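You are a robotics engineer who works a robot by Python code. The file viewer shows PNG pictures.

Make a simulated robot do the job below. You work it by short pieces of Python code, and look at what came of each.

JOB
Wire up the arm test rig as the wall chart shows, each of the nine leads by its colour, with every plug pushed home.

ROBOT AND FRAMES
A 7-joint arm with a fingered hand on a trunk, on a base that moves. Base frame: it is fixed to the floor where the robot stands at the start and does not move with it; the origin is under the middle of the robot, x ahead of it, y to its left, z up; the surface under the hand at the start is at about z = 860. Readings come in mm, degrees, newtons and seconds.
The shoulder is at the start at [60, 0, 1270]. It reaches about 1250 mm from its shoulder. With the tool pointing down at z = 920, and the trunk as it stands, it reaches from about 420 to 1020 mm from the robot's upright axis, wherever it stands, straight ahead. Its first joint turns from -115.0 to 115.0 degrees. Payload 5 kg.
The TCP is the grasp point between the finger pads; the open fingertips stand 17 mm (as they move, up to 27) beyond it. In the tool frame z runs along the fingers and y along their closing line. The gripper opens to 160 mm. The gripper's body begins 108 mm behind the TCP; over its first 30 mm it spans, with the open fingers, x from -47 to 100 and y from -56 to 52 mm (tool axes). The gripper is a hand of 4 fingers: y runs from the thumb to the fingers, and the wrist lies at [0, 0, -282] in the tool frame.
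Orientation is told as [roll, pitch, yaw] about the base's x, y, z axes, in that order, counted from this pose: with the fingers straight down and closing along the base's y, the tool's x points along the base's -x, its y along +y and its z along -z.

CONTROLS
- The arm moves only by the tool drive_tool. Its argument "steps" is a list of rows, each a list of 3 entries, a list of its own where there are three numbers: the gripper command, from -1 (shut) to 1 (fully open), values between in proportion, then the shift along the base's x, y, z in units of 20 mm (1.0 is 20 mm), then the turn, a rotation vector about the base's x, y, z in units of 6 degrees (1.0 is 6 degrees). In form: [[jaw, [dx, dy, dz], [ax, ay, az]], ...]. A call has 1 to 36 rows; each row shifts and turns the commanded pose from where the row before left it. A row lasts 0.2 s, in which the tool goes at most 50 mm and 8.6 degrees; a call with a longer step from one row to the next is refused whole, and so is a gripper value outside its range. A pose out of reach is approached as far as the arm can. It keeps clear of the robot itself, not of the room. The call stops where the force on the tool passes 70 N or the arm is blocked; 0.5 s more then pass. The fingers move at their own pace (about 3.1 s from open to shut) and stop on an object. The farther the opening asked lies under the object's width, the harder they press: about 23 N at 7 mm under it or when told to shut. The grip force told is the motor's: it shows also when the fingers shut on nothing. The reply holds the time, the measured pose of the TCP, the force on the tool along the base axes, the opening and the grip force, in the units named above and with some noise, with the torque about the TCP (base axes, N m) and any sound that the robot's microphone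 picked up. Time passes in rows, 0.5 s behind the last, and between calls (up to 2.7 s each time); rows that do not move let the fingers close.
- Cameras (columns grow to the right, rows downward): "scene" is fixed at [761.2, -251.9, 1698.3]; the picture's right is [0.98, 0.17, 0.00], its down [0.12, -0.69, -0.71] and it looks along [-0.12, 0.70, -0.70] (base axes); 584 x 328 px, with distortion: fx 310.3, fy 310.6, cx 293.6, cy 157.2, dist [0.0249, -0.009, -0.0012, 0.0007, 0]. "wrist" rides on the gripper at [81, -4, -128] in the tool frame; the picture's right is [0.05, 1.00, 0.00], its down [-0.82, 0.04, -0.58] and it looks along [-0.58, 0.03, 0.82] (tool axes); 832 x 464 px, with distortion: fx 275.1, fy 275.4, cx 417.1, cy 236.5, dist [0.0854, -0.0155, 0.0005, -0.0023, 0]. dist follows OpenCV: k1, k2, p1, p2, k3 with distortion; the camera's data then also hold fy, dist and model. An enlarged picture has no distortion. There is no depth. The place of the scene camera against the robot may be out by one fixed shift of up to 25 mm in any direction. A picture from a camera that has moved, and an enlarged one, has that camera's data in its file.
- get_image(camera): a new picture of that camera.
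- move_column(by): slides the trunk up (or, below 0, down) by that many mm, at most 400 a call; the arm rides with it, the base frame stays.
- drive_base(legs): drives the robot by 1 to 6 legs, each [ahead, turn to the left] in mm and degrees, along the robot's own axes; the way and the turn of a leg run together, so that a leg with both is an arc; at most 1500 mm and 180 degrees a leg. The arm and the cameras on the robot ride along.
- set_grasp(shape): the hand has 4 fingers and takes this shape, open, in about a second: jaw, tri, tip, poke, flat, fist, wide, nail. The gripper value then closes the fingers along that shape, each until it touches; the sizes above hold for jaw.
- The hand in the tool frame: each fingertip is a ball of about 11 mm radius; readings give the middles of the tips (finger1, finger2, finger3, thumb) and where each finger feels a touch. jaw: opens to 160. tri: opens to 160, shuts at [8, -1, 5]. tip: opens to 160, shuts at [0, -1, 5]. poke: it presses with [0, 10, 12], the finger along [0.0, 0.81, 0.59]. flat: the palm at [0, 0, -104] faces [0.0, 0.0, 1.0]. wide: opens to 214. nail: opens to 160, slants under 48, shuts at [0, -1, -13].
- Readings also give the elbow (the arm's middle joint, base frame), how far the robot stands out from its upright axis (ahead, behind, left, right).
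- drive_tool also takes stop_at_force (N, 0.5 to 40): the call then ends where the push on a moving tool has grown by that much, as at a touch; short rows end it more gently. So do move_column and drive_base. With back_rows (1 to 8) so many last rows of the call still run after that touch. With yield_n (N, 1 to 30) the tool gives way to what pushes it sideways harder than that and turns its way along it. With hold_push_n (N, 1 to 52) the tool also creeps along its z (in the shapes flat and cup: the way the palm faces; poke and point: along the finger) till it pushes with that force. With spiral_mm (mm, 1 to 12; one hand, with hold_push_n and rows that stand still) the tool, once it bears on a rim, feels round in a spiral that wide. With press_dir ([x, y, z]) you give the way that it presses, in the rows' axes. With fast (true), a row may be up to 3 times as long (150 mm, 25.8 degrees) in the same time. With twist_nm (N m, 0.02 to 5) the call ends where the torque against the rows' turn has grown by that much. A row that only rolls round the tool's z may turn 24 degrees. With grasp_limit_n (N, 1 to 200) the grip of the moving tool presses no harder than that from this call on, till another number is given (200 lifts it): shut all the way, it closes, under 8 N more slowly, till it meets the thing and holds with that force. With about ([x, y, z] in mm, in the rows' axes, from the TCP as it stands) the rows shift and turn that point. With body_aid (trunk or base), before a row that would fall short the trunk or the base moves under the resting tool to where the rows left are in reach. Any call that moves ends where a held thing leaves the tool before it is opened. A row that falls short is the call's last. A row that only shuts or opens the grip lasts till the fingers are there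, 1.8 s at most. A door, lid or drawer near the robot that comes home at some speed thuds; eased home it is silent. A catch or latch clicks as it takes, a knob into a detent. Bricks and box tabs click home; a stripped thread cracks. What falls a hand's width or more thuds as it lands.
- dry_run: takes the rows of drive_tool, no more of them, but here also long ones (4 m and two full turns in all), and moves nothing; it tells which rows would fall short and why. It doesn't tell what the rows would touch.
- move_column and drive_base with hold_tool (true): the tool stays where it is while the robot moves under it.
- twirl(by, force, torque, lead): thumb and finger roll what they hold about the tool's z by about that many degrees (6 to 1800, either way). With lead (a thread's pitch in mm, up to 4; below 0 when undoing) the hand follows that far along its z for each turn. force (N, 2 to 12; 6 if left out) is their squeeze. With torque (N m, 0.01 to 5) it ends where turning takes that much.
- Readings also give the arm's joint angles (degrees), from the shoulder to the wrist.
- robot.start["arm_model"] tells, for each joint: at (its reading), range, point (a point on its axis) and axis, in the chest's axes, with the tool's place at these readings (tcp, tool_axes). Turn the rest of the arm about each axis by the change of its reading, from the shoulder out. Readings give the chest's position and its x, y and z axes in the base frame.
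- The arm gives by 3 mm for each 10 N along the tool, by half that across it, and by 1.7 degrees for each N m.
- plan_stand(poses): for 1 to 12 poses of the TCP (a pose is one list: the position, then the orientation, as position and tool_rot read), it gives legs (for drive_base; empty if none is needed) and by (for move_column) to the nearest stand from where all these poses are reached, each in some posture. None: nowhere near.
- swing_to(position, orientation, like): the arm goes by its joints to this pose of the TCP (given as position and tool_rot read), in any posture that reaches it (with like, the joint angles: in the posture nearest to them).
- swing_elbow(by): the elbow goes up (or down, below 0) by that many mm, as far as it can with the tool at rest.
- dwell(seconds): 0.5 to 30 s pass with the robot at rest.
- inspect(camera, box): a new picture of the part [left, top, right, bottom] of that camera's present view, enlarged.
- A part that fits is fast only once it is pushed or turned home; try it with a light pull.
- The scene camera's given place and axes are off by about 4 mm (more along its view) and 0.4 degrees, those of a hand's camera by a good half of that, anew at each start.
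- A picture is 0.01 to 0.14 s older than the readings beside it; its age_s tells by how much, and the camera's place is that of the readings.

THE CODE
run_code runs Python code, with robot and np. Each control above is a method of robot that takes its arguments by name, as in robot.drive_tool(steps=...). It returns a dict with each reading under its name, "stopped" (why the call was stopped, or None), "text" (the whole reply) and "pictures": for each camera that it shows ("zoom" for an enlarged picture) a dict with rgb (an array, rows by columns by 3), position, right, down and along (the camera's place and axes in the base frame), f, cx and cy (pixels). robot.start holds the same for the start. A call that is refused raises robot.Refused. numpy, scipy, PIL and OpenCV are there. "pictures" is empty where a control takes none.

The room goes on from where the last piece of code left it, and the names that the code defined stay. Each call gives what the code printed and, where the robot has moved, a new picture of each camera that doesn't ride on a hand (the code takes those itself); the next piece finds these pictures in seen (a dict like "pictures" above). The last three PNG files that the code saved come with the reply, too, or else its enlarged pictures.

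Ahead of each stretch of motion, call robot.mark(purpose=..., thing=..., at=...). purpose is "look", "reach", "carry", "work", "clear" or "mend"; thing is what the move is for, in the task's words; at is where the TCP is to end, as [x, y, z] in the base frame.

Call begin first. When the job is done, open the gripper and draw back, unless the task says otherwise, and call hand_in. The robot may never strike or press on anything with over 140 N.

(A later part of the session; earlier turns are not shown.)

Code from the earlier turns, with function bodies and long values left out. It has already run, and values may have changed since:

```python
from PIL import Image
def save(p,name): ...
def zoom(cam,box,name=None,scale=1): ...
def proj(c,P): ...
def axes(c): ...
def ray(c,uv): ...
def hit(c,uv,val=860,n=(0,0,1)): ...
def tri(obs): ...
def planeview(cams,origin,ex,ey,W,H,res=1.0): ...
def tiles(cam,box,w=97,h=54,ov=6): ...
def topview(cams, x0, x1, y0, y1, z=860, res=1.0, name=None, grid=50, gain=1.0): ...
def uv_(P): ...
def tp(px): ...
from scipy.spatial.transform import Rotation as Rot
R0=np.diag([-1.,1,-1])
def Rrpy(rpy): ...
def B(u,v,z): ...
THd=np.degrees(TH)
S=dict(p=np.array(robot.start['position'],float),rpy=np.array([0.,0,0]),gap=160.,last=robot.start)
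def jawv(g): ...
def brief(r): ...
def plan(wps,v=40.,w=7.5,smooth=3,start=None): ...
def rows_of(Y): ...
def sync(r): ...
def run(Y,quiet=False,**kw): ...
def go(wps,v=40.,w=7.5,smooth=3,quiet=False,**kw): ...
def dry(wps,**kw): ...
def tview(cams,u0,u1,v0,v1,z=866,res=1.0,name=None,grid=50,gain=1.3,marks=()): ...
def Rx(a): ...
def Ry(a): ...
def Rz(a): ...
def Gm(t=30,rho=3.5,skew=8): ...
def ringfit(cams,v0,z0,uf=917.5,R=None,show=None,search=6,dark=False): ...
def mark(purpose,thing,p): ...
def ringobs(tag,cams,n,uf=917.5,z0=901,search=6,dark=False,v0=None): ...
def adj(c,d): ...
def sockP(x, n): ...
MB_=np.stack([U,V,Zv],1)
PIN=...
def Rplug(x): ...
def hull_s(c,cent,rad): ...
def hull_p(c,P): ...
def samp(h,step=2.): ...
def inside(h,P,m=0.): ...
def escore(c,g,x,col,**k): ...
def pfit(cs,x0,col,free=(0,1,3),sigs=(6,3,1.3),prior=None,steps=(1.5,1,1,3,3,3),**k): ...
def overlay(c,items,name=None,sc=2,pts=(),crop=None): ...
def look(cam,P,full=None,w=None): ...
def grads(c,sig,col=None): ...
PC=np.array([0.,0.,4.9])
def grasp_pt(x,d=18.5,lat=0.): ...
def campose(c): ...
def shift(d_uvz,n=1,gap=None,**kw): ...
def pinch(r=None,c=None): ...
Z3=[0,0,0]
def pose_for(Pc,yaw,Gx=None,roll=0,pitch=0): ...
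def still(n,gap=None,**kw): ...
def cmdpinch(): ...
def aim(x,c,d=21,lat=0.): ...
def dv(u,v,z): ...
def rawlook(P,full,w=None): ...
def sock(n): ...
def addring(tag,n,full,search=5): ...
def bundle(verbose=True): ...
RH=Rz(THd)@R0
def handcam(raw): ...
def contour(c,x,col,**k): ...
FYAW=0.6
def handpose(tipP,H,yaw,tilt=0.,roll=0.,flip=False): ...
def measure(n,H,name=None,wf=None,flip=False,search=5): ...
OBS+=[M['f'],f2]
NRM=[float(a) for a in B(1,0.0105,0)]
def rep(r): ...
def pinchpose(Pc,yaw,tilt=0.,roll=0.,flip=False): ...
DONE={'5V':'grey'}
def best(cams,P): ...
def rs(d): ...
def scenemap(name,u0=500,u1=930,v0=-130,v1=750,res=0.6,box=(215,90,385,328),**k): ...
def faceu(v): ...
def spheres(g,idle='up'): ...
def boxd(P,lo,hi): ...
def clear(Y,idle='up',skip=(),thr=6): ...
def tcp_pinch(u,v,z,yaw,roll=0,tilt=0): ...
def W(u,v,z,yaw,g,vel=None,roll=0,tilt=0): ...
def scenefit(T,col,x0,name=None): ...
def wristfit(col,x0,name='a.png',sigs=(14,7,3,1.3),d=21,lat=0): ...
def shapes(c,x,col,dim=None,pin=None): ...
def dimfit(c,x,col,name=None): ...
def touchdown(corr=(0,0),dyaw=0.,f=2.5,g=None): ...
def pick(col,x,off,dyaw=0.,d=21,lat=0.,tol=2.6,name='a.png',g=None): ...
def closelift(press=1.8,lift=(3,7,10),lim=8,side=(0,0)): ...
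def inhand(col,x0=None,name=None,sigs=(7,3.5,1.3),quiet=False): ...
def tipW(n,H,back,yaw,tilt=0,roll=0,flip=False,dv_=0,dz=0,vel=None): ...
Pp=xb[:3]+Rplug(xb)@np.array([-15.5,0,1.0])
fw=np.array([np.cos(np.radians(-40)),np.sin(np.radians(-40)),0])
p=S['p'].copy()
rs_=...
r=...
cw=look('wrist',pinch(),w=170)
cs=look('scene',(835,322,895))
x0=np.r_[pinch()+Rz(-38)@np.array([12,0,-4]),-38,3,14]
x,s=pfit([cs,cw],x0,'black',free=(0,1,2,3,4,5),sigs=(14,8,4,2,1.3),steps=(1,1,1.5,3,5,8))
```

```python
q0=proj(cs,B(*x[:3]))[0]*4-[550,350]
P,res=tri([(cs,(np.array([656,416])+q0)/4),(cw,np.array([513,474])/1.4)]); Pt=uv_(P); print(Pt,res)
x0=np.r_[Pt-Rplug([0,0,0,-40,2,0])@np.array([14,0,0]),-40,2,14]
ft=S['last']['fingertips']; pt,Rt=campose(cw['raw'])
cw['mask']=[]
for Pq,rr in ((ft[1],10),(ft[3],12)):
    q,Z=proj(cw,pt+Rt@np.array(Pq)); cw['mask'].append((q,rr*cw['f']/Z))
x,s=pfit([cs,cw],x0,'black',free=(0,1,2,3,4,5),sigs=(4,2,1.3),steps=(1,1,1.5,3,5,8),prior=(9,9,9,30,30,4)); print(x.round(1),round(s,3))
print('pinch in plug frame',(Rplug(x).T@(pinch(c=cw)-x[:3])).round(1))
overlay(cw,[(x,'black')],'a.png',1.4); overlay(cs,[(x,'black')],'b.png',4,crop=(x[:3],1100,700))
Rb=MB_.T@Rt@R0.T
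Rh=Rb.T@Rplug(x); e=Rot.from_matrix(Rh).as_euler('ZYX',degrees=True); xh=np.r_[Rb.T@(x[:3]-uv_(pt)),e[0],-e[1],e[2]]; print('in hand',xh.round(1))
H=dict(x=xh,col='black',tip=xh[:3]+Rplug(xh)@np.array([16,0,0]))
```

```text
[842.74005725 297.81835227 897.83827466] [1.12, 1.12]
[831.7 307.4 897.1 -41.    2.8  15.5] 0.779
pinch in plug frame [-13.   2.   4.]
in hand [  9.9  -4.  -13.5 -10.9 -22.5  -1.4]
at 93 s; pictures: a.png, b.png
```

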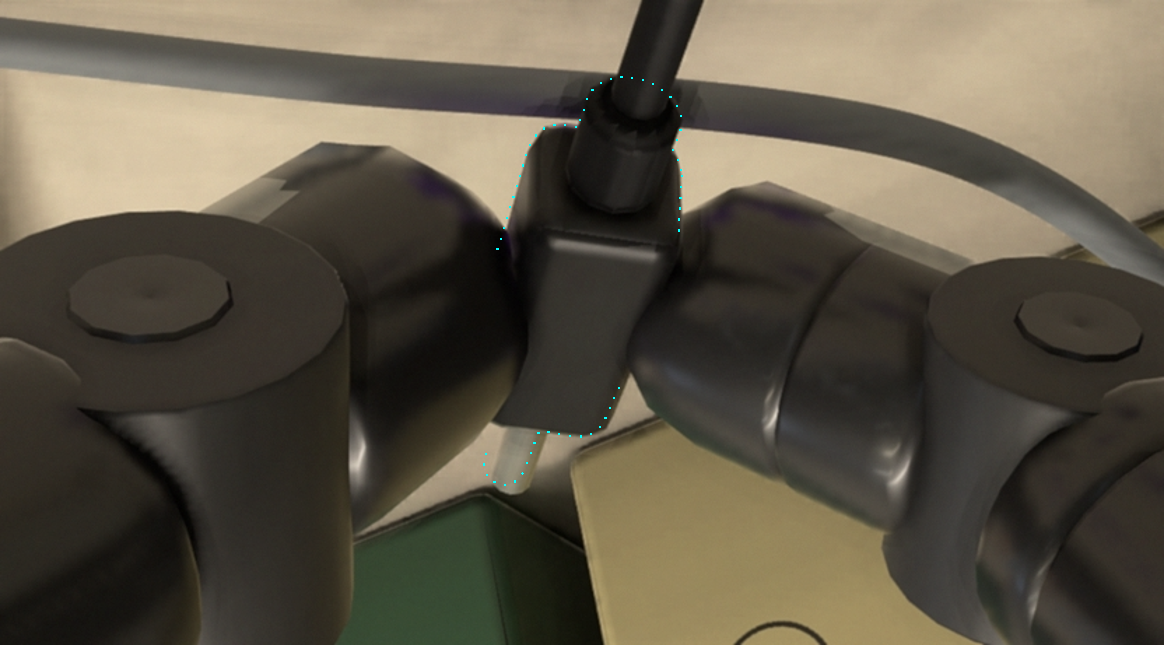

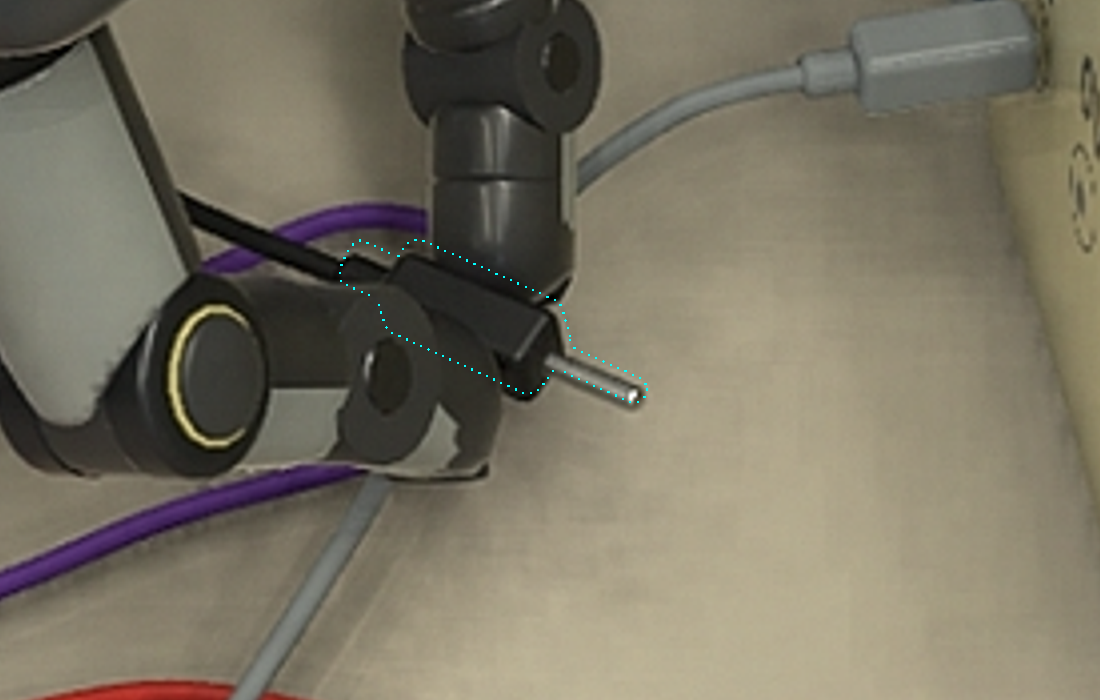

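```python
def inhand6(col,x0,name=None,prior=(3,3,1.2,10,3,3),sigs=(7,3.5,1.3),rm=(10,12)):
    raw=zoom('wrist',[335,170,495,259]); h=handcam(raw); h['mask']=[]
    ft=S['last']['fingertips']
    for P,rr in ((ft[1],rm[0]),(ft[3],rm[1])):
        q,Z=proj(h,RH@np.array([0,P[1],P[2]+.5])); h['mask'].append((q,rr*h['f']/Z))
    x,s=pfit(h,x0,col,free=(0,1,2,3,4,5),sigs=sigs,steps=(1,1,1,3,3,3),prior=prior)
    tip=x[:3]+Rplug(x)@np.array([PIN[col][0],0,0]); print('in hand',x.round(1),round(s,2),'tip',tip.round(1))
    if name: overlay(h,[(x,col)],name,1.4)
    return dict(x=x,col=col,tip=tip,raw=raw)
H=inhand6('black',[10.3,-3.3,-13.5,-9.5,-22,-1],'a.png')
def alignW(n,H,back,yaw=0,roll=0,pitch=0,dv_=0,dz=0,vel=None):
    x=H['x']; Rb=Rz(FYAW+yaw)@Ry(-pitch)@Rx(roll)@(Rz(x[3])@Ry(-x[4])).T
    R=Rz(THd)@Rb@R0; rpy=Rot.from_matrix(R@R0.T).as_euler('xyz',degrees=True); rpy[2]+=360*np.round((S['rpy'][2]-rpy[2])/360)
    p=B(*(sock(n)+[-back,dv_,dz]-Rb@H['tip'])); return (p,rpy,0) if vel is None else (p,rpy,0,vel)
w_=alignW('0V',H,-7,3,9); clear([np.r_[w_[0],w_[1],7]],'down',thr=10)
wp=[alignW('0V',H,42,-14,10,dv_=-14,dz=5,vel=12),alignW('0V',H,22,3,9,dv_=-1.2,vel=12),alignW('0V',H,10,3,9,dv_=-.6,vel=7)]
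Y=plan(wp,w=6); clear(Y,'down',thr=10)
mark('carry','black lead, first plug to SUPPLY 0V',wp[-1][0])
r=run(Y,grasp_limit_n=18)
H=inhand6('black',H['x'],'b.png')
M=measure('0V',H,'c.png')
```

```text
in hand [ 10.9  -3.4 -14.3  -9.7 -21.   -2.8] 0.54 tip [ 25.6  -6.  -20. ]
clear: {'supply': (8.0, 'thumb', 0), 'controller': (3.5, 'idle', 0), 'plug 5V': (3.0, 'finger', 0)} of 1
clear: {} of 13
stopped: None | uvz [872.3 322.8 907.2] | time=95.6 position=[756.2, 541.5, 907.2] tool_rot=[5.7, -22.1, 25.7] contact_force=[0.1, 0.4, -0.8] wrist_torque=[0.0, 0.01, -0.01] finger_gap=11.9 grip_force=18.5 fingertips=[[30.4, 95.1, 3.9], [0.2, 12.2, 4.9], [-29.7, 95.4, 3.6], [-0.8, -16.1, 3.0]] joint angles=[-3.4, 57.8, 61.3, 81.7, -65.6, 51.7, -40.0]
   > touch: [-, [0.9, 5.1, 4.0], -, [-0.8, -7.2, 3.5]]
   > joints allow a turn about the tool's z of: [240.0, -130.0]
   err [ 0.2 -2.4 -2.5] rows 12
in hand [ 11.   -2.5 -15.   -7.6 -20.9  -3.7] 0.51 tip [ 25.8  -4.5 -20.7]
m27 0V [914.33 328.28 900.35] R 7.694 score 43.0
tip [904.78 325.96 897.91] | by ring [9.49 2.3  2.48] by height [9.76 2.38 2.32] by plane [9.55 2.32 2.44] | axis yaw 4.9 pitch 0.5 | tcp cam [873.  322.5 907.7] read [872.3 322.8 907.2] cmd [872.7 325.1 909.7]
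at 96 s; pictures: scene, a.png, b.png, c.png
```

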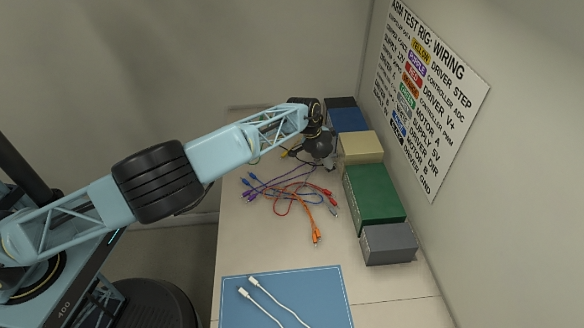

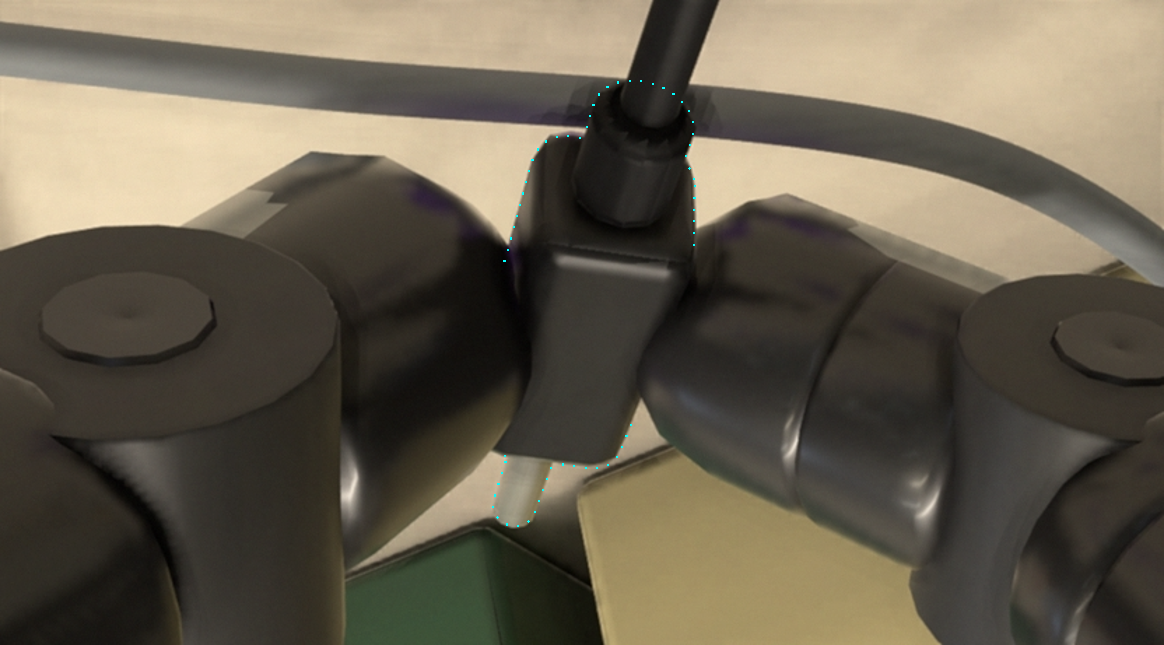

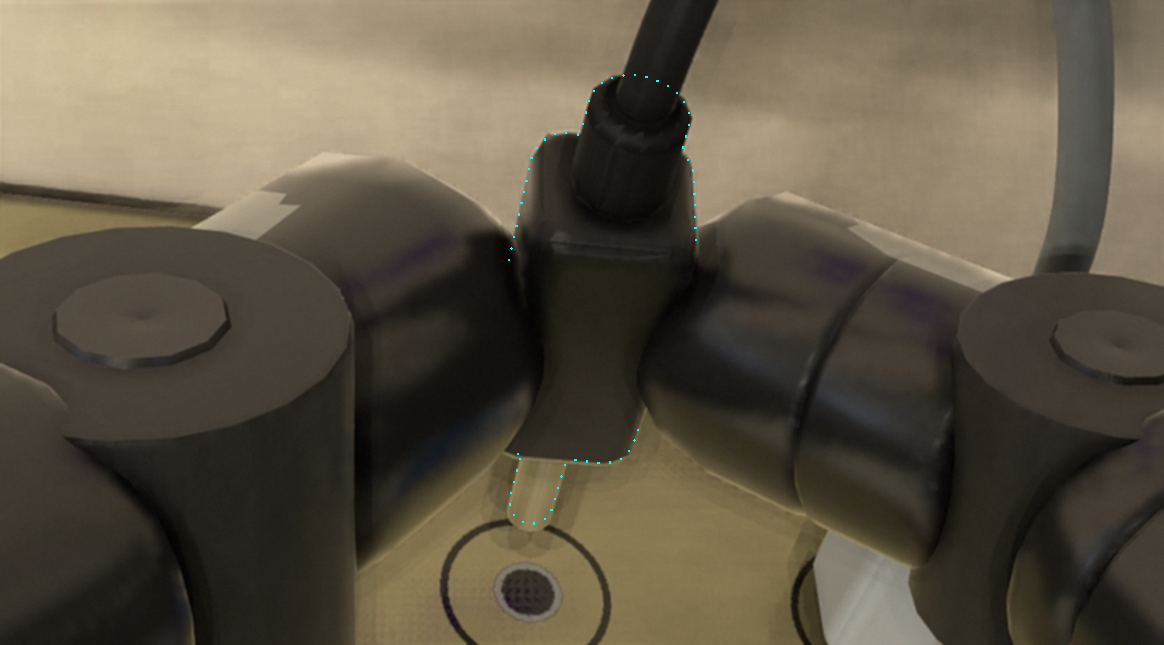

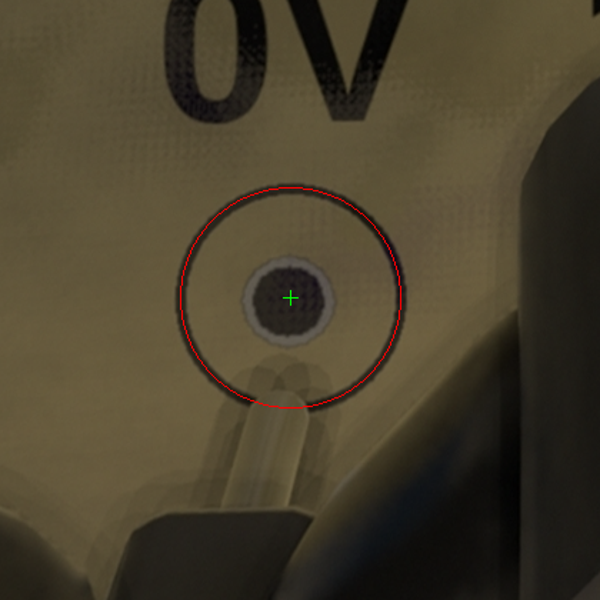

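```python
OBS.append(M['f'])
mark('work','black lead, first plug into SUPPLY 0V',S['p']+B(16,2,2))
r=go([(S['p']+B(4,2.1,2.0),S['rpy'],0),(S['p']+B(7.6,2.15,2.0),S['rpy'],0)],v=4,smooth=1,stop_at_force=3)
M=measure('0V',H,'c.png')
zoom('wrist',[345,195,484,273],'b.png',1.3)
cs=look('scene',sock('0V')); overlay(cs,[],'a.png',4,crop=(sock('0V'),900,600))
```

```text
stopped: None | uvz [880.3 323.8 910.1] | time=97.5 position=[763.7, 544.6, 910.1] tool_rot=[5.7, -22.1, 25.7] contact_force=[0.2, -0.2, -0.2] wrist_torque=[0.03, 0.01, 0.01] finger_gap=11.8 grip_force=18.3 fingertips=[[30.4, 95.1, 3.9], [0.2, 12.2, 4.9], [-29.7, 95.4, 3.6], [-0.8, -16.1, 3.0]] joint angles=[-4.0, 58.2, 61.3, 80.0, -65.2, 52.4, -41.0]
   > touch: [-, [0.8, 5.3, 4.5], -, [-0.7, -6.0, 4.6]]
   > joints allow a turn about the tool's z of: [240.0, -130.0]
   err [ 0.9 -3.4 -1.6] rows 3
m28 0V [914.33 328.15 900.98] R 7.72 score 26.1
tip [912.44 328.01 901.05] | by ring [ 1.34 -0.02  0.28] by height [ 3.08  0.47 -0.82] by plane [ 1.89  0.14 -0.07] | axis yaw 4.8 pitch 0.5 | tcp cam [880.7 324.6 910.9] read [880.3 323.8 910.1] cmd [880.3 327.3 911.7]
at 100 s; pictures: scene, c.png, b.png, a.png
```

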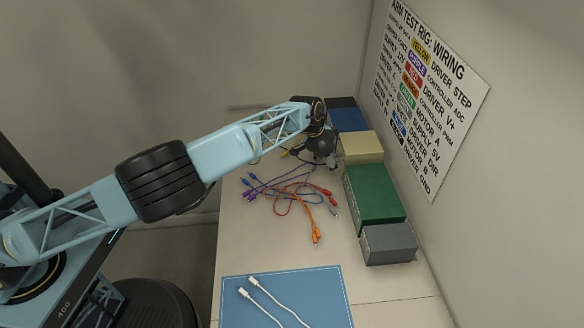

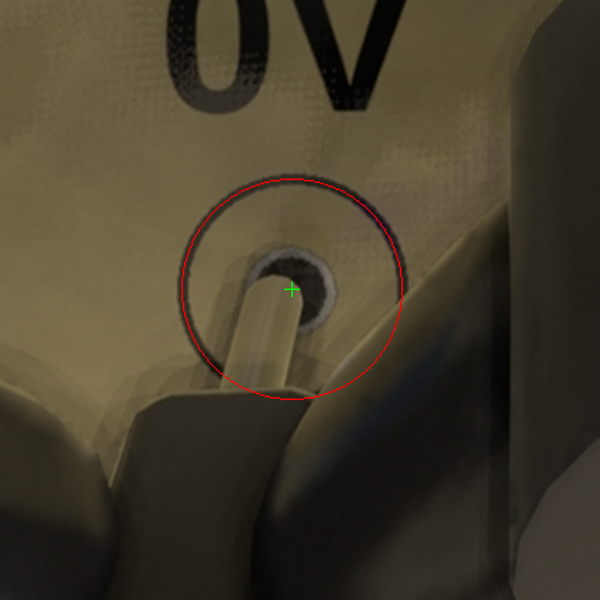

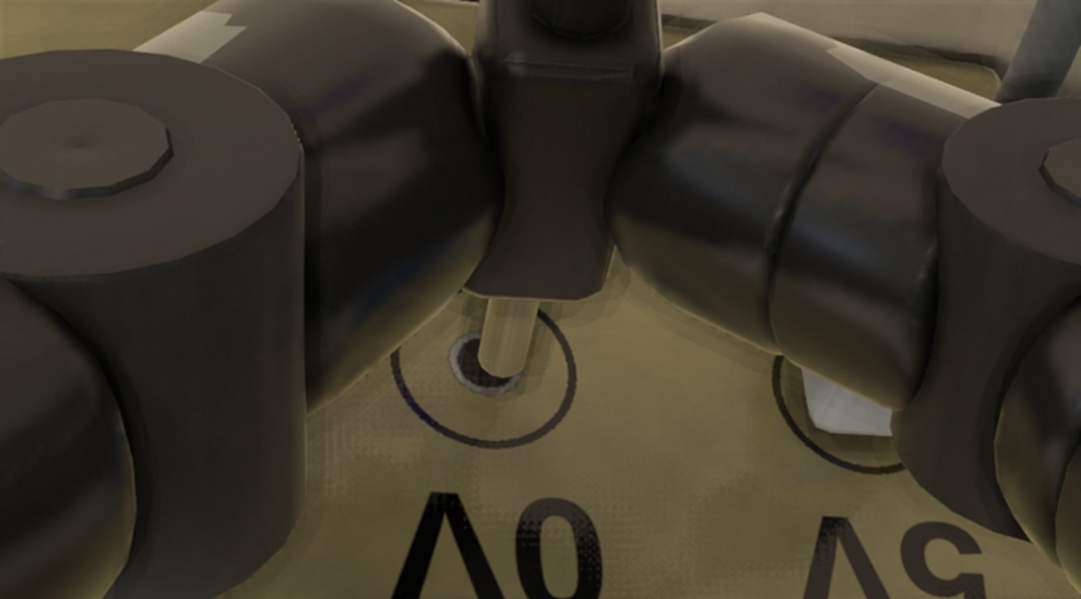

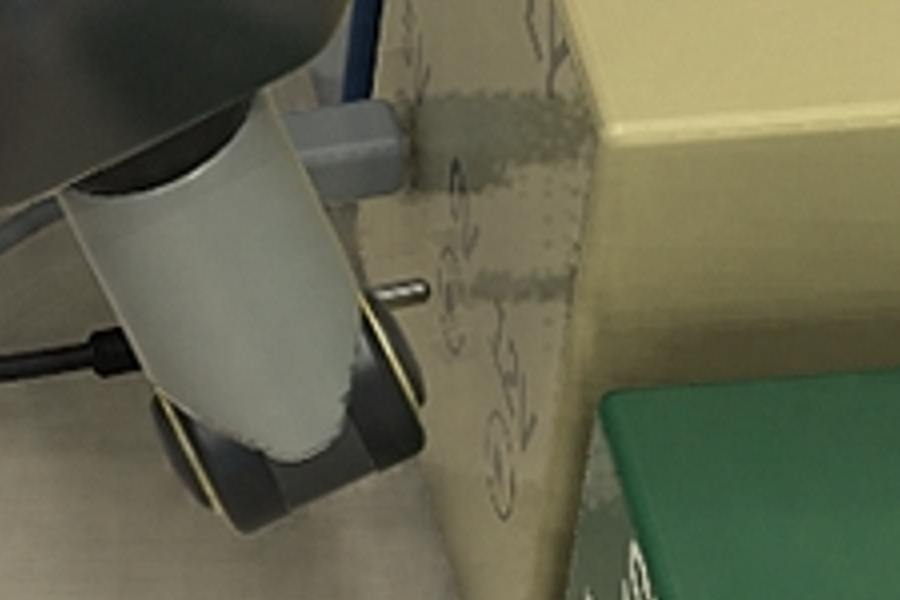

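```python
H=inhand6('black',H['x'],'b.png',prior=(3,3,1.2,10,3,3))
M=measure('0V',H)
def tip2(n,H,M,spx,cs):
    """tip-sphere centre relative to the socket: wrist ray (tied to the ring) x scene ray"""
    c=M['f']['cc']; pt,Rw=campose(c['raw']); Rb=MB_.T@Rw@R0.T
    ctr=uv_(pt)+Rb@(H['x'][:3]+Rplug(H['x'])@np.array([PIN[H['col']][0]-PIN[H['col']][1],0,0]))
    px=proj(c,B(*ctr))[0]
    sh=sock(n)-(M['tip']+(M['ring']+M['plane']*2)/3)
    c2=dict(c,position=c['position']+B(*sh))
    P,res=tri([(c2,px),(cs,spx)]); d=sock(n)-uv_(P); print('socket - tip centre',d.round(2),res); return d
q0=proj(cs,B(*sock('0V')))[0]*4-[450,300]
d=tip2('0V',H,M,(np.array([419,291])+q0+.5)/4-.5,cs)
f=ringfit([cs],sock('12V')[1],900.2,uf=sock('12V')[0],search=4,dark=True); print(f['P']-sock('12V'))
```

```text
in hand [ 11.4  -1.7 -14.8  -3.9 -18.8  -4.3] 0.52 tip [ 26.5  -2.7 -20. ]
m28 0V [914.33 328.22 900.98] R 7.707 score 25.4
tip [912.44 329.7  902.21] | by ring [ 1.59 -1.57 -1.04] by height [ 3.08 -1.15 -1.98] by plane [ 1.89 -1.49 -1.24] | axis yaw 8.0 pitch 3.0 | tcp cam [880.7 324.6 910.9] read [880.3 323.8 910.1] cmd [880.3 327.3 911.7]
socket - tip centre [ 4.88 -0.87 -1.84] [0.0, 0.0]
[-1.13686838e-13  6.87830819e-01 -2.73463548e-01]
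at 104 s; pictures: b.png
```

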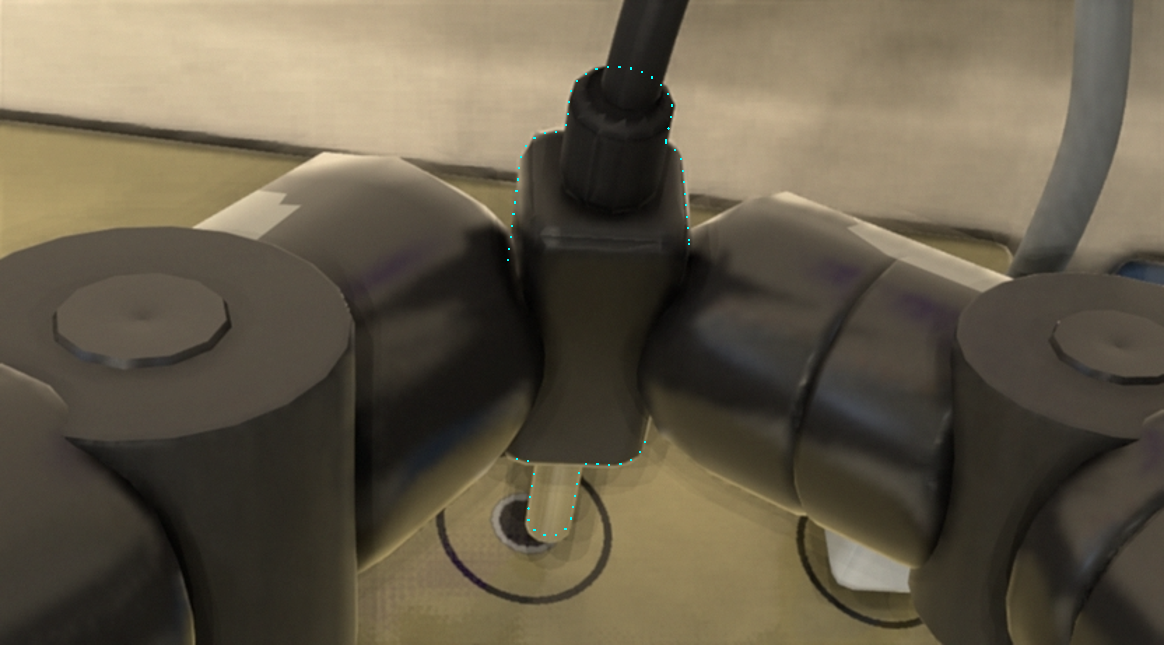

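```python
r=go([(S['p']+B(1.0,-1.3,-1.8),S['rpy'],0,2.5),(S['p']+B(9.5,-1.0,-1.8),S['rpy'],0,2)],smooth=1,stop_at_force=5); print(uv_(r['contact_force']).round(1))
zoom('wrist',[345,185,484,263],'b.png',1.3)
cs=look('scene',sock('0V')); overlay(cs,[],'a.png',4,crop=(sock('0V'),900,600))
M=measure('0V',H)
```

```text
stopped: stopped in row 6: the force on the tool changed by as much as was asked; the commanded pose now lies on the row's line, as far along as the tool got | uvz [887.6 324.5 908. ] | time=105.7 position=[770.5, 547.2, 908.0] tool_rot=[5.7, -22.1, 25.7] contact_force=[-2.7, -0.4, -0.3] wrist_torque=[0.03, 0.01, -0.05] finger_gap=12.0 grip_force=17.5 fingertips=[[30.4, 95.1, 3.9], [0.2, 12.4, 5.2], [-29.7, 95.4, 3.6], [0.0, -16.6, 3.2]] joint angles=[-4.4, 58.8, 61.0, 78.8, -65.0, 52.5, -41.9]
   > touch: [-, [0.2, 5.2, 4.0], -, [-0.3, -6.9, 4.1]]
   > joints allow a turn about the tool's z of: [240.0, -130.0]
   > stopped in row 6: the force on the tool changed by as much as was asked; the commanded pose now lies on the row's line, as far along as the tool got
   err [0. 0. 0.] rows 6
[-2.7  0.3 -0.3]
m28 0V [914.33 329.3  899.66] R 7.715 score 23.3
tip [918.22 329.92 899.19] | by ring [-4.32 -0.75  0.74] by height [-4.78 -0.88  1.04] by plane [-3.89 -0.62  0.47] | axis yaw 8.0 pitch 3.1 | tcp cam [886.5 324.8 907.8] read [887.6 324.5 908. ] cmd [887.6 324.5 908. ]
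at 106 s; pictures: scene, b.png, a.png
```

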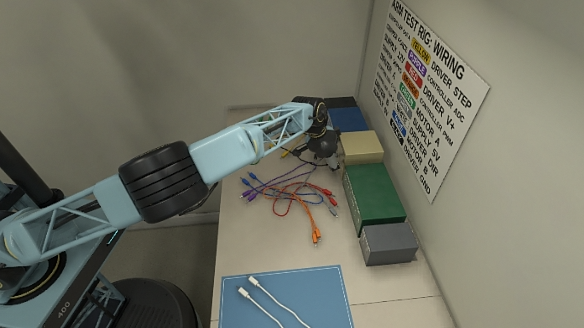

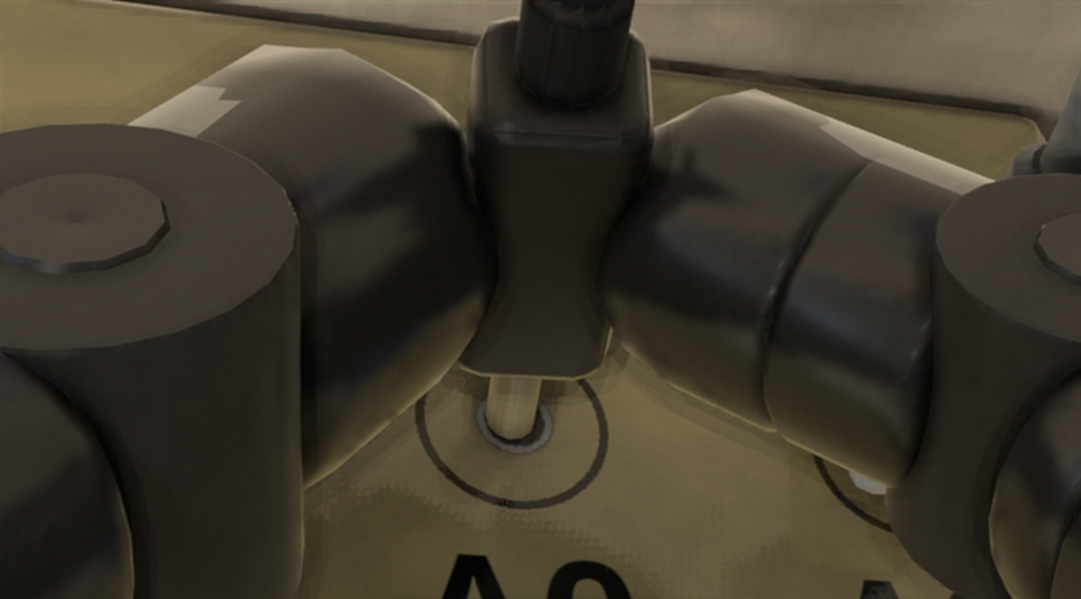

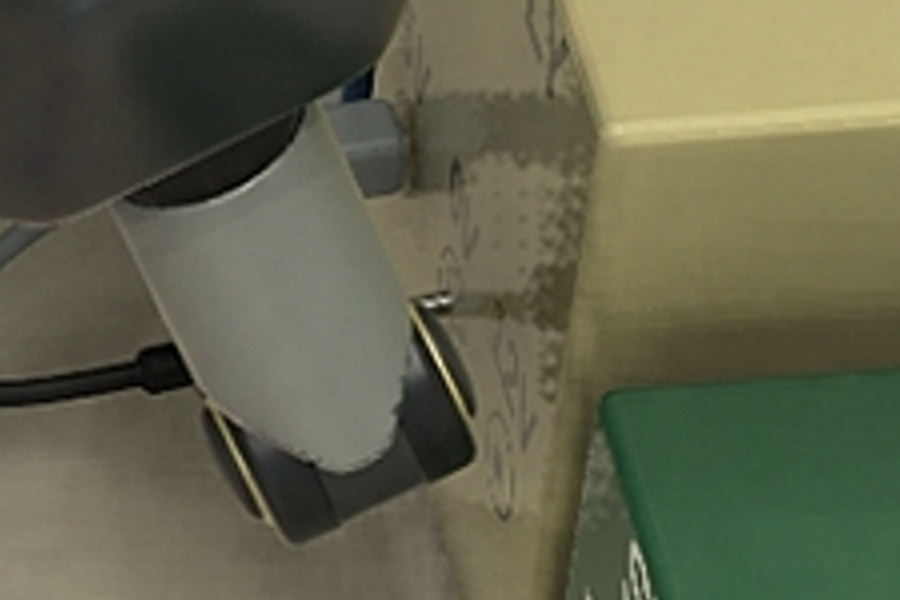

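```python
r=go([(S['p']+B(3,2.5,0.5),S['rpy'],0,1.5),(S['p']+B(6.5,3.6,0.7),S['rpy'],0,1.5)],smooth=1,stop_at_force=12); print(uv_(r['contact_force']).round(1))
zoom('wrist',[345,175,484,253],'b.png',1.3)
cs=look('scene',sock('0V')); overlay(cs,[],'a.png',4,crop=(sock('0V'),900,600))
M=measure('0V',H)
```

```text
stopped: None | uvz [891.2 326.6 909.3] | time=107.2 position=[773.4, 550.2, 909.3] tool_rot=[5.8, -22.0, 25.5] contact_force=[-7.6, -3.8, 0.0] wrist_torque=[0.0, 0.03, -0.07] finger_gap=12.0 grip_force=17.6 fingertips=[[30.4, 95.1, 3.9], [0.2, 12.4, 5.2], [-29.7, 95.4, 3.6], [0.0, -16.6, 3.2]] joint angles=[-4.9, 59.2, 60.9, 77.5, -64.6, 53.1, -42.5]
   > touch: [-, [1.4, 5.1, 3.9], -, [-1.1, -7.4, 3.8]]
   > joints allow a turn about the tool's z of: [240.0, -130.0]
   err [-2.4 -2.2  0.6] rows 6
[-8.3 -1.7  0. ]
m28 0V [914.33 326.68 901.91] R 7.801 score 13.6
tip [924.35 329.4  901.87] | by ring [-11.91  -3.28   1.33] by height [-7.54 -2.   -1.64] by plane [-10.01  -2.72   0.04] | axis yaw 7.8 pitch 2.9 | tcp cam [892.6 324.4 910.6] read [891.2 326.6 909.3] cmd [894.1 328.1 908.7]
at 107 s; pictures: scene, b.png, a.png
```

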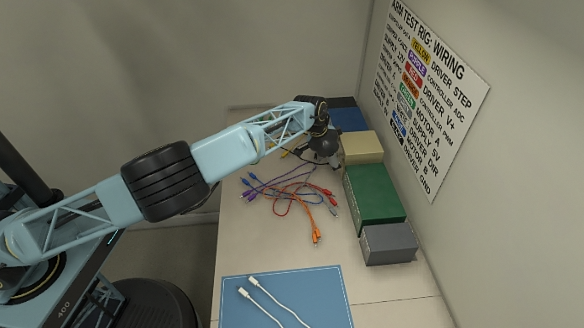

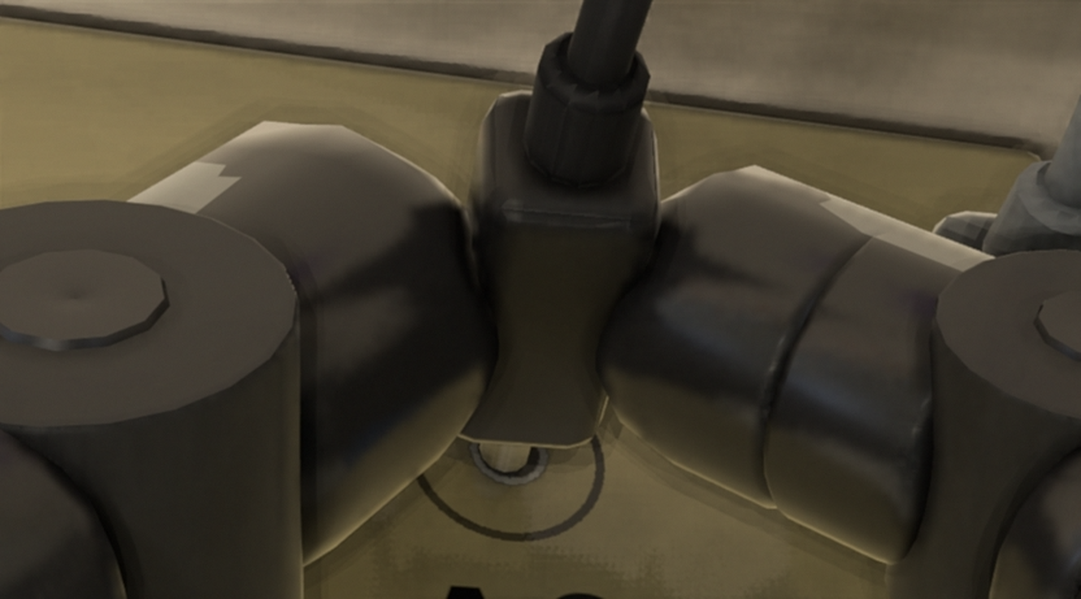

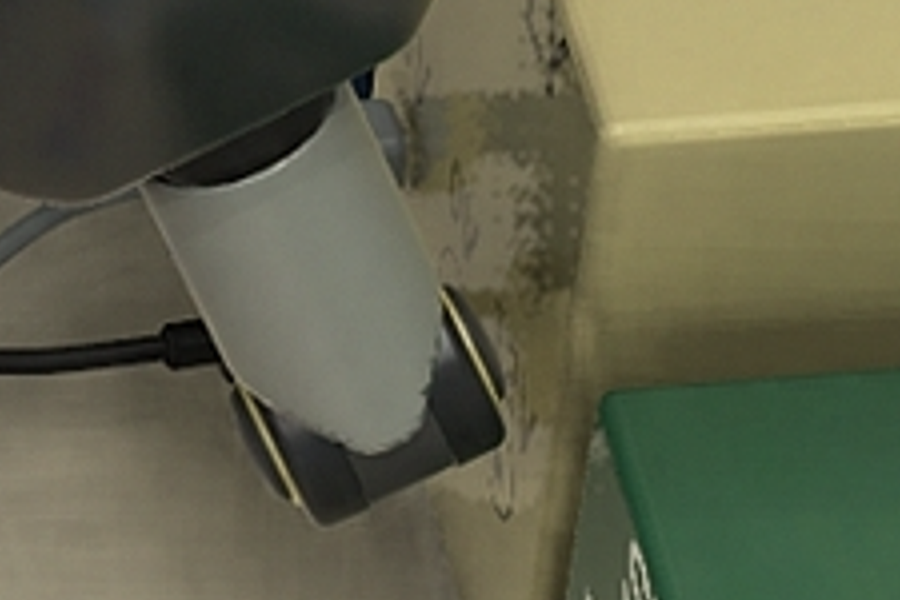

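```python
def unloaded_target(Pc,q):
    return B(*Pc)-Rrpy(q)@PC
n='0V'; P=sock(n); err=S['p']-np.array(S['last']['position'])
p0=S['p']+B(-2.5,-1.0,0)
pt_=unloaded_target([P[0]-9-27.3-11.5,P[1]-0.3,P[2]+1.5],S['rpy'])+B(0,0.8,0)
Y=np.vstack([np.r_[S['p'],S['rpy'],0],plan([(p0+B(-14,0,0),S['rpy'],14),(pt_,S['rpy'],12)],v=9,smooth=1,start=(p0,S['rpy'],14))])
mark('work','black lead, first plug pushed home in SUPPLY 0V',pt_+B(12,0,0))
r=run(Y)
def seated(n,col,name='b.png',gap0=9.):
    """pose of a plug that stands in socket n, seen from the wrist, and where the pinch is against it"""
    P=sock(n); c=look('wrist',P+[-gap0-18,0,0],w=160)
    pt,Rt=campose(c['raw']); ft=S['last']['fingertips']; c['mask']=[]
    for Pq,rr in ((ft[1],11.5),(ft[3],14)):
        q,Z=proj(c,pt+Rt@np.array(Pq)); c['mask'].append((q,rr*c['f']/Z))
    x,s=pfit(c,[P[0]-gap0,P[1],P[2],FYAW,0,0],col,free=(0,1,3,5),sigs=(16,8,4,1.5),steps=(1,1,1,2,2,4),pin=(0.5,.4),prior=(10,6,1,4,4,12))
    rel=Rplug(np.r_[x[:4],0,0]).T@(pinch(c=c)-x[:3]); print('seated',x.round(1),round(s,2),'gap to face %.1f'%(P[0]-x[0]),'pinch rel',rel.round(1))
    overlay(c,[(x,col)],name,1.3); return x,rel
x,rel=seated(n,'black')
```

```text
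stopped: None | uvz [865.3 325.  907.7] | time=108.5 position=[748.9, 541.8, 907.7] tool_rot=[5.8, -22.2, 25.7] contact_force=[0.0, 0.9, 0.3] wrist_torque=[0.02, 0.01, 0.02] finger_gap=11.9 grip_force=0.1 fingertips=[[29.9, 118.3, -8.9], [0.2, 12.4, 5.2], [-30.1, 118.8, -10.7], [0.0, -16.6, 3.2]] joint angles=[-3.6, 56.7, 60.4, 83.0, -65.1, 50.7, -39.2]
   > joints allow a turn about the tool's z of: [230.0, -130.0]
   err [ 1.1 -2.1  1.4] rows 4
seated [908.2 325.9 900.2   1.    0.    1.1] 0.4 gap to face 6.1 pinch rel [-40.4  -0.6   3.2]
at 108 s; pictures: scene, b.png
```

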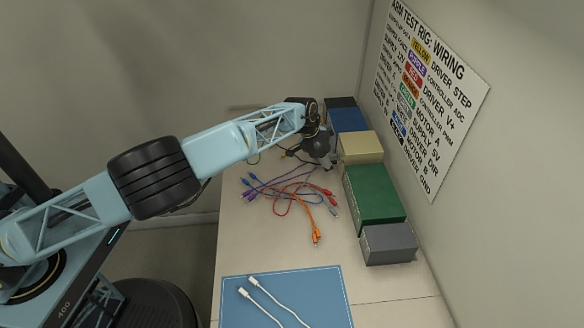

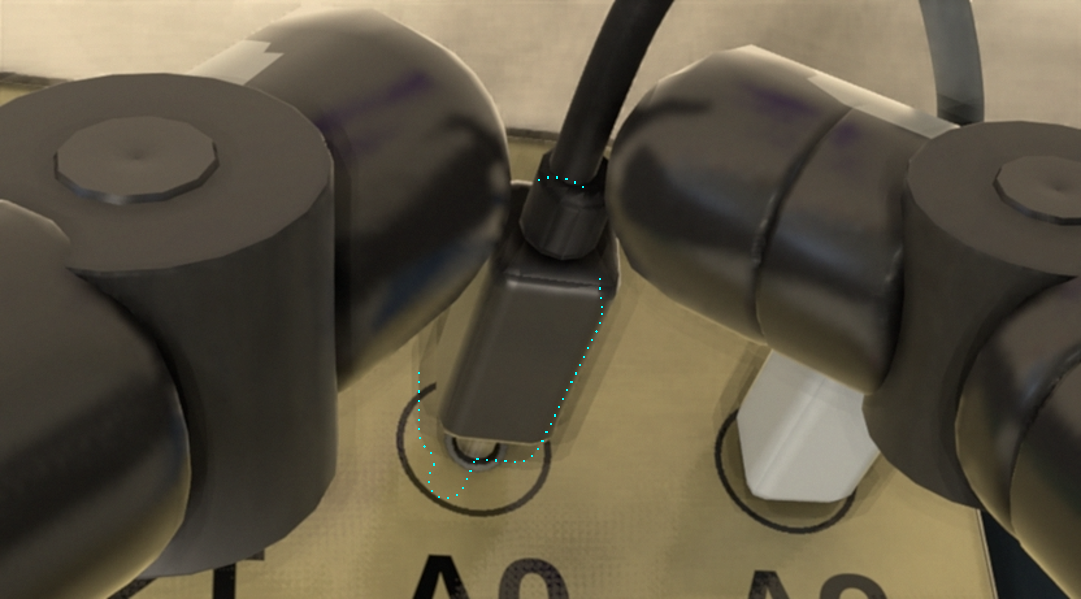

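```python
def pushhome(n,col,lat=0.,dz=0.,travel=19,f=20):
    rows=[[-1,dv(0,lat,dz),Z3]]+[[-1,dv(travel/8,0.0105*travel/8,0),Z3]]*8
    p0=S['p'].copy()
    r=robot.drive_tool(steps=rows,stop_at_force=f,grasp_limit_n=13); S['last']=r; S['gap']=0.
    if r['stopped']: sync(r)
    else: S['p']=p0+B(travel,lat+0.0105*travel,dz)
    brief(r); print('   force',uv_(r['contact_force']).round(1),'pinch to face %.1f'%(sock(n)[0]-pinch()[0]))
    ok='snap' in r['text']
    if ok: DONE[n]=col
    return ok
ok=pushhome('0V','black',lat=0.6,dz=-1.2); print(ok)
zoom('wrist',[335,185,495,274],'b.png',1.3)
cs=look('scene',sock('0V')); overlay(cs,[],'a.png',4,crop=(sock('0V'),900,600))
```

```text
stopped: stopped in row 7: the force on the tool changed by as much as was asked; the commanded pose now lies on the row's line, as far along as the tool got | uvz [869.1 327.1 904.6] | time=110.4 position=[752.0, 544.8, 904.6] tool_rot=[5.8, -21.4, 25.6] contact_force=[-6.3, -2.9, 0.9] wrist_torque=[0.01, 0.07, -0.07] finger_gap=0.0 grip_force=12.9 fingertips=[[29.7, 101.0, 2.7], [-0.2, 9.8, 7.8], [-29.6, 105.5, -0.1], [0.6, -13.3, 5.4]] joint angles=[-4.4, 57.3, 60.1, 81.6, -64.2, 51.4, -40.1]
   > touch: [-, -, -, [-9.0, -6.9, 7.2]]
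   > joints allow a turn about the tool's z of: [230.0, -130.0]
   > stopped in row 7: the force on the tool changed by as much as was asked; the commanded pose now lies on the row's line, as far along as the tool got
   force [-6.8 -1.1  0.9] pinch to face 43.6
False
at 111 s; pictures: scene, b.png, a.png
```

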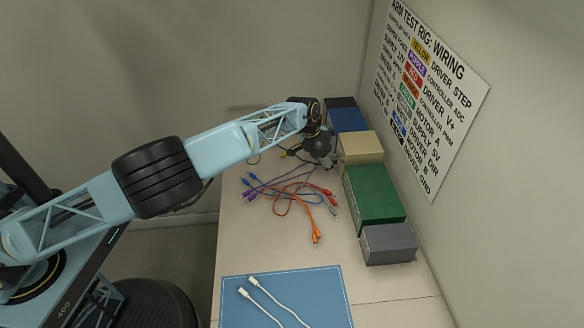

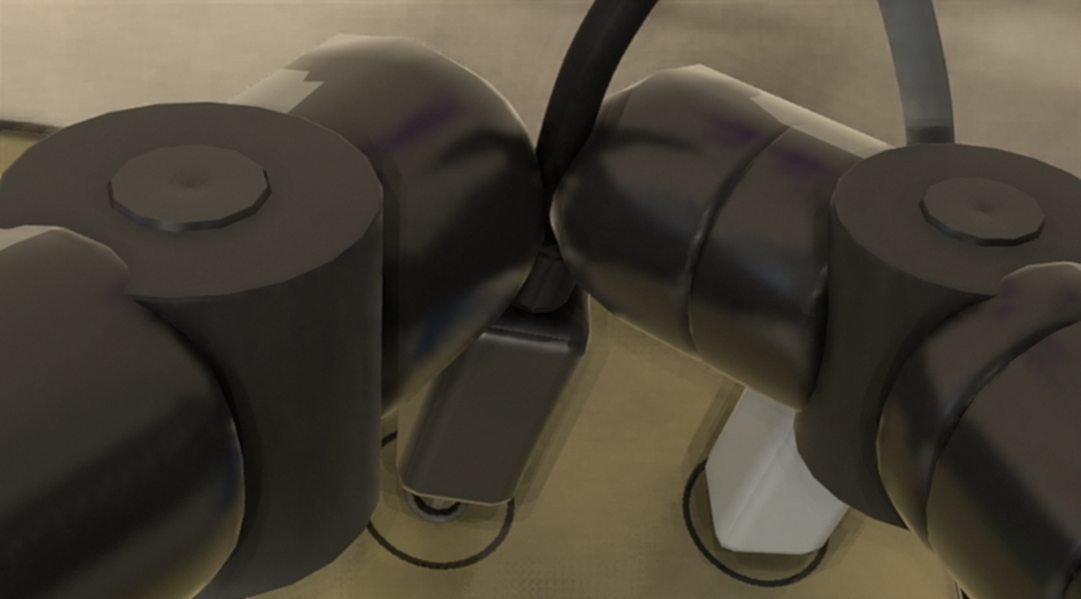

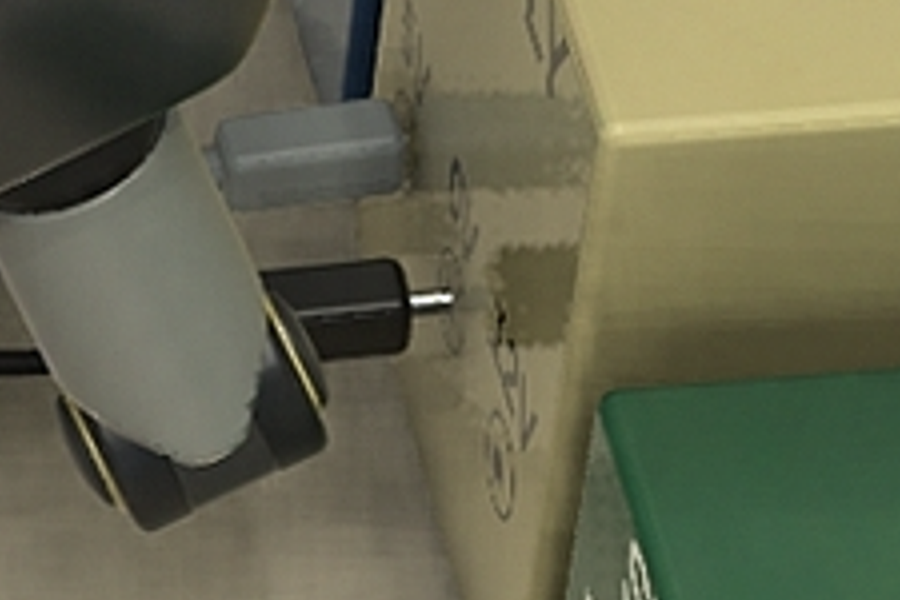

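```python
pc=pinch()
p,q=tcp_pinch(pc[0]-2.0,pc[1]-1.5,pc[2]+0.8,3.5,roll=3,tilt=22)
clear([np.r_[p+B(10,0,0),q,2]],'down',thr=10)
r=go([(p,q,0)],v=3,w=3,smooth=1)
r=robot.drive_tool(steps=[[-1,Z3,Z3]]*6,hold_push_n=12,press_dir=NRM); rep(r); print('pinch to face %.1f'%(sock(n)[0]-pinch()[0]))
zoom('wrist',[335,185,495,274],'b.png',1.3)
cs=look('scene',sock('0V')); overlay(cs,[],'a.png',4,crop=(sock('0V'),900,600))
```

```text
clear: {'controller': (0.7, 'idle', 0), 'plug 5V': (6.1, 'finger', 0)} of 1
stopped: None | uvz [868.9 327.3 907.6] | time=111.6 position=[751.7, 545.0, 907.6] tool_rot=[3.5, -22.3, 18.2] contact_force=[-3.7, -0.5, 0.1] wrist_torque=[-0.03, 0.06, 0.0] finger_gap=0.0 grip_force=12.7 fingertips=[[29.7, 100.3, 3.7], [-0.2, 9.8, 7.8], [-29.6, 94.2, 5.0], [0.6, -13.3, 5.4]] joint angles=[-8.0, 54.9, 55.8, 81.5, -65.6, 52.9, -29.6]
   > joints allow a turn about the tool's z of: [200.0, -140.0]
   err [1.5 1.8 2.2] rows 3
stopped: None | uvz [870.8 327.9 907.9] | time=113.1 position=[753.4, 546.1, 907.9] tool_rot=[3.5, -22.1, 18.1] contact_force=[-9.6, -3.9, 0.5] wrist_torque=[-0.05, 0.06, -0.02] finger_gap=0.0 grip_force=12.7 fingertips=[[29.7, 100.3, 3.7], [-0.2, 9.8, 7.8], [-29.6, 94.2, 5.0], [0.6, -13.3, 5.4]] joint angles=[-8.3, 55.2, 55.7, 80.7, -65.4, 53.2, -30.1]
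   > mean force: [-7.21, -1.98, 0.31]
   > touch: [-, -, -, [-9.1, -7.4, 8.3]]
   > joints allow a turn about the tool's z of: [200.0, -140.0]
   force uvz [-7.5 -0.   0.3] now [-10.3  -1.2   0.5]
pinch to face 41.7
at 113 s; pictures: scene, b.png, a.png
```

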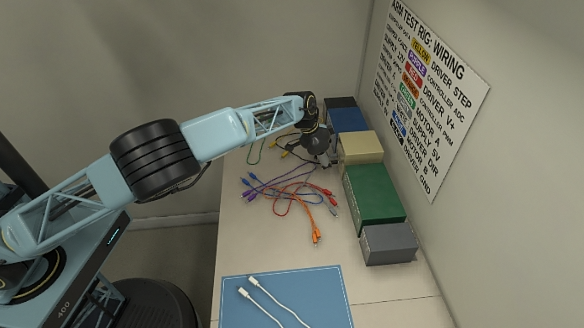

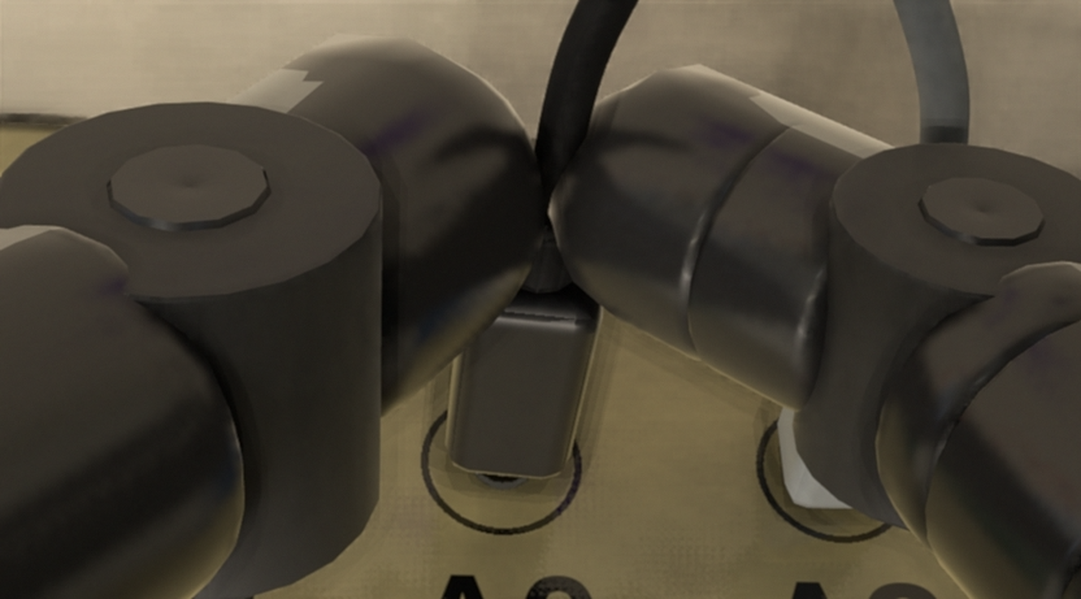

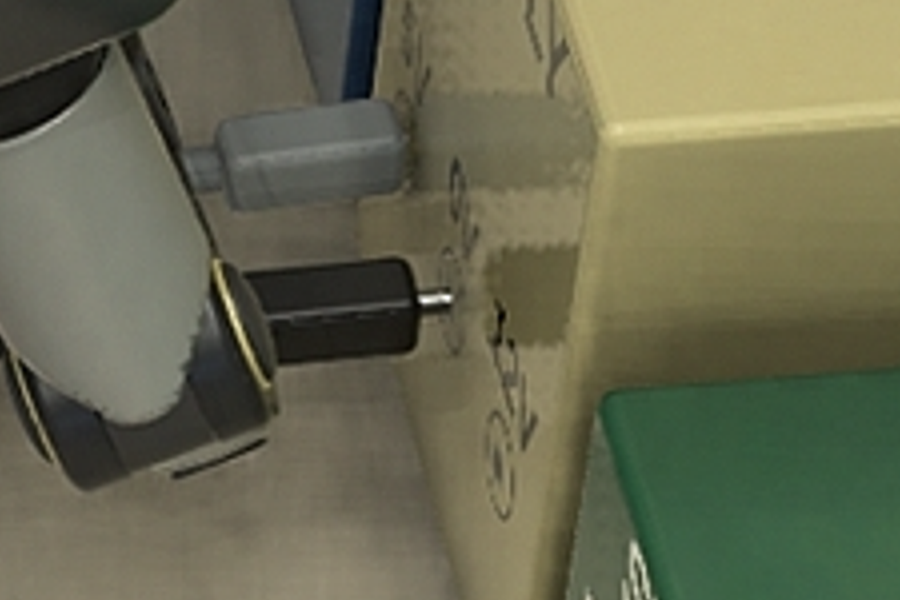

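```python
import inspect as _ins, time
full=robot.get_image(camera='wrist')['pictures']['wrist']; save(full,'a.png')
c=look('wrist',sock('0V')+[-12,0,0],full,w=200); overlay(c,[],'b.png',1.2)
fs=robot.get_image(camera='scene')['pictures']['scene']; Image.fromarray(np.asarray(fs['rgb']).astype(np.uint8)).resize((1168,656),Image.BICUBIC).save('c.png')
```

```text
at 113 s; pictures: a.png, b.png, c.png
```

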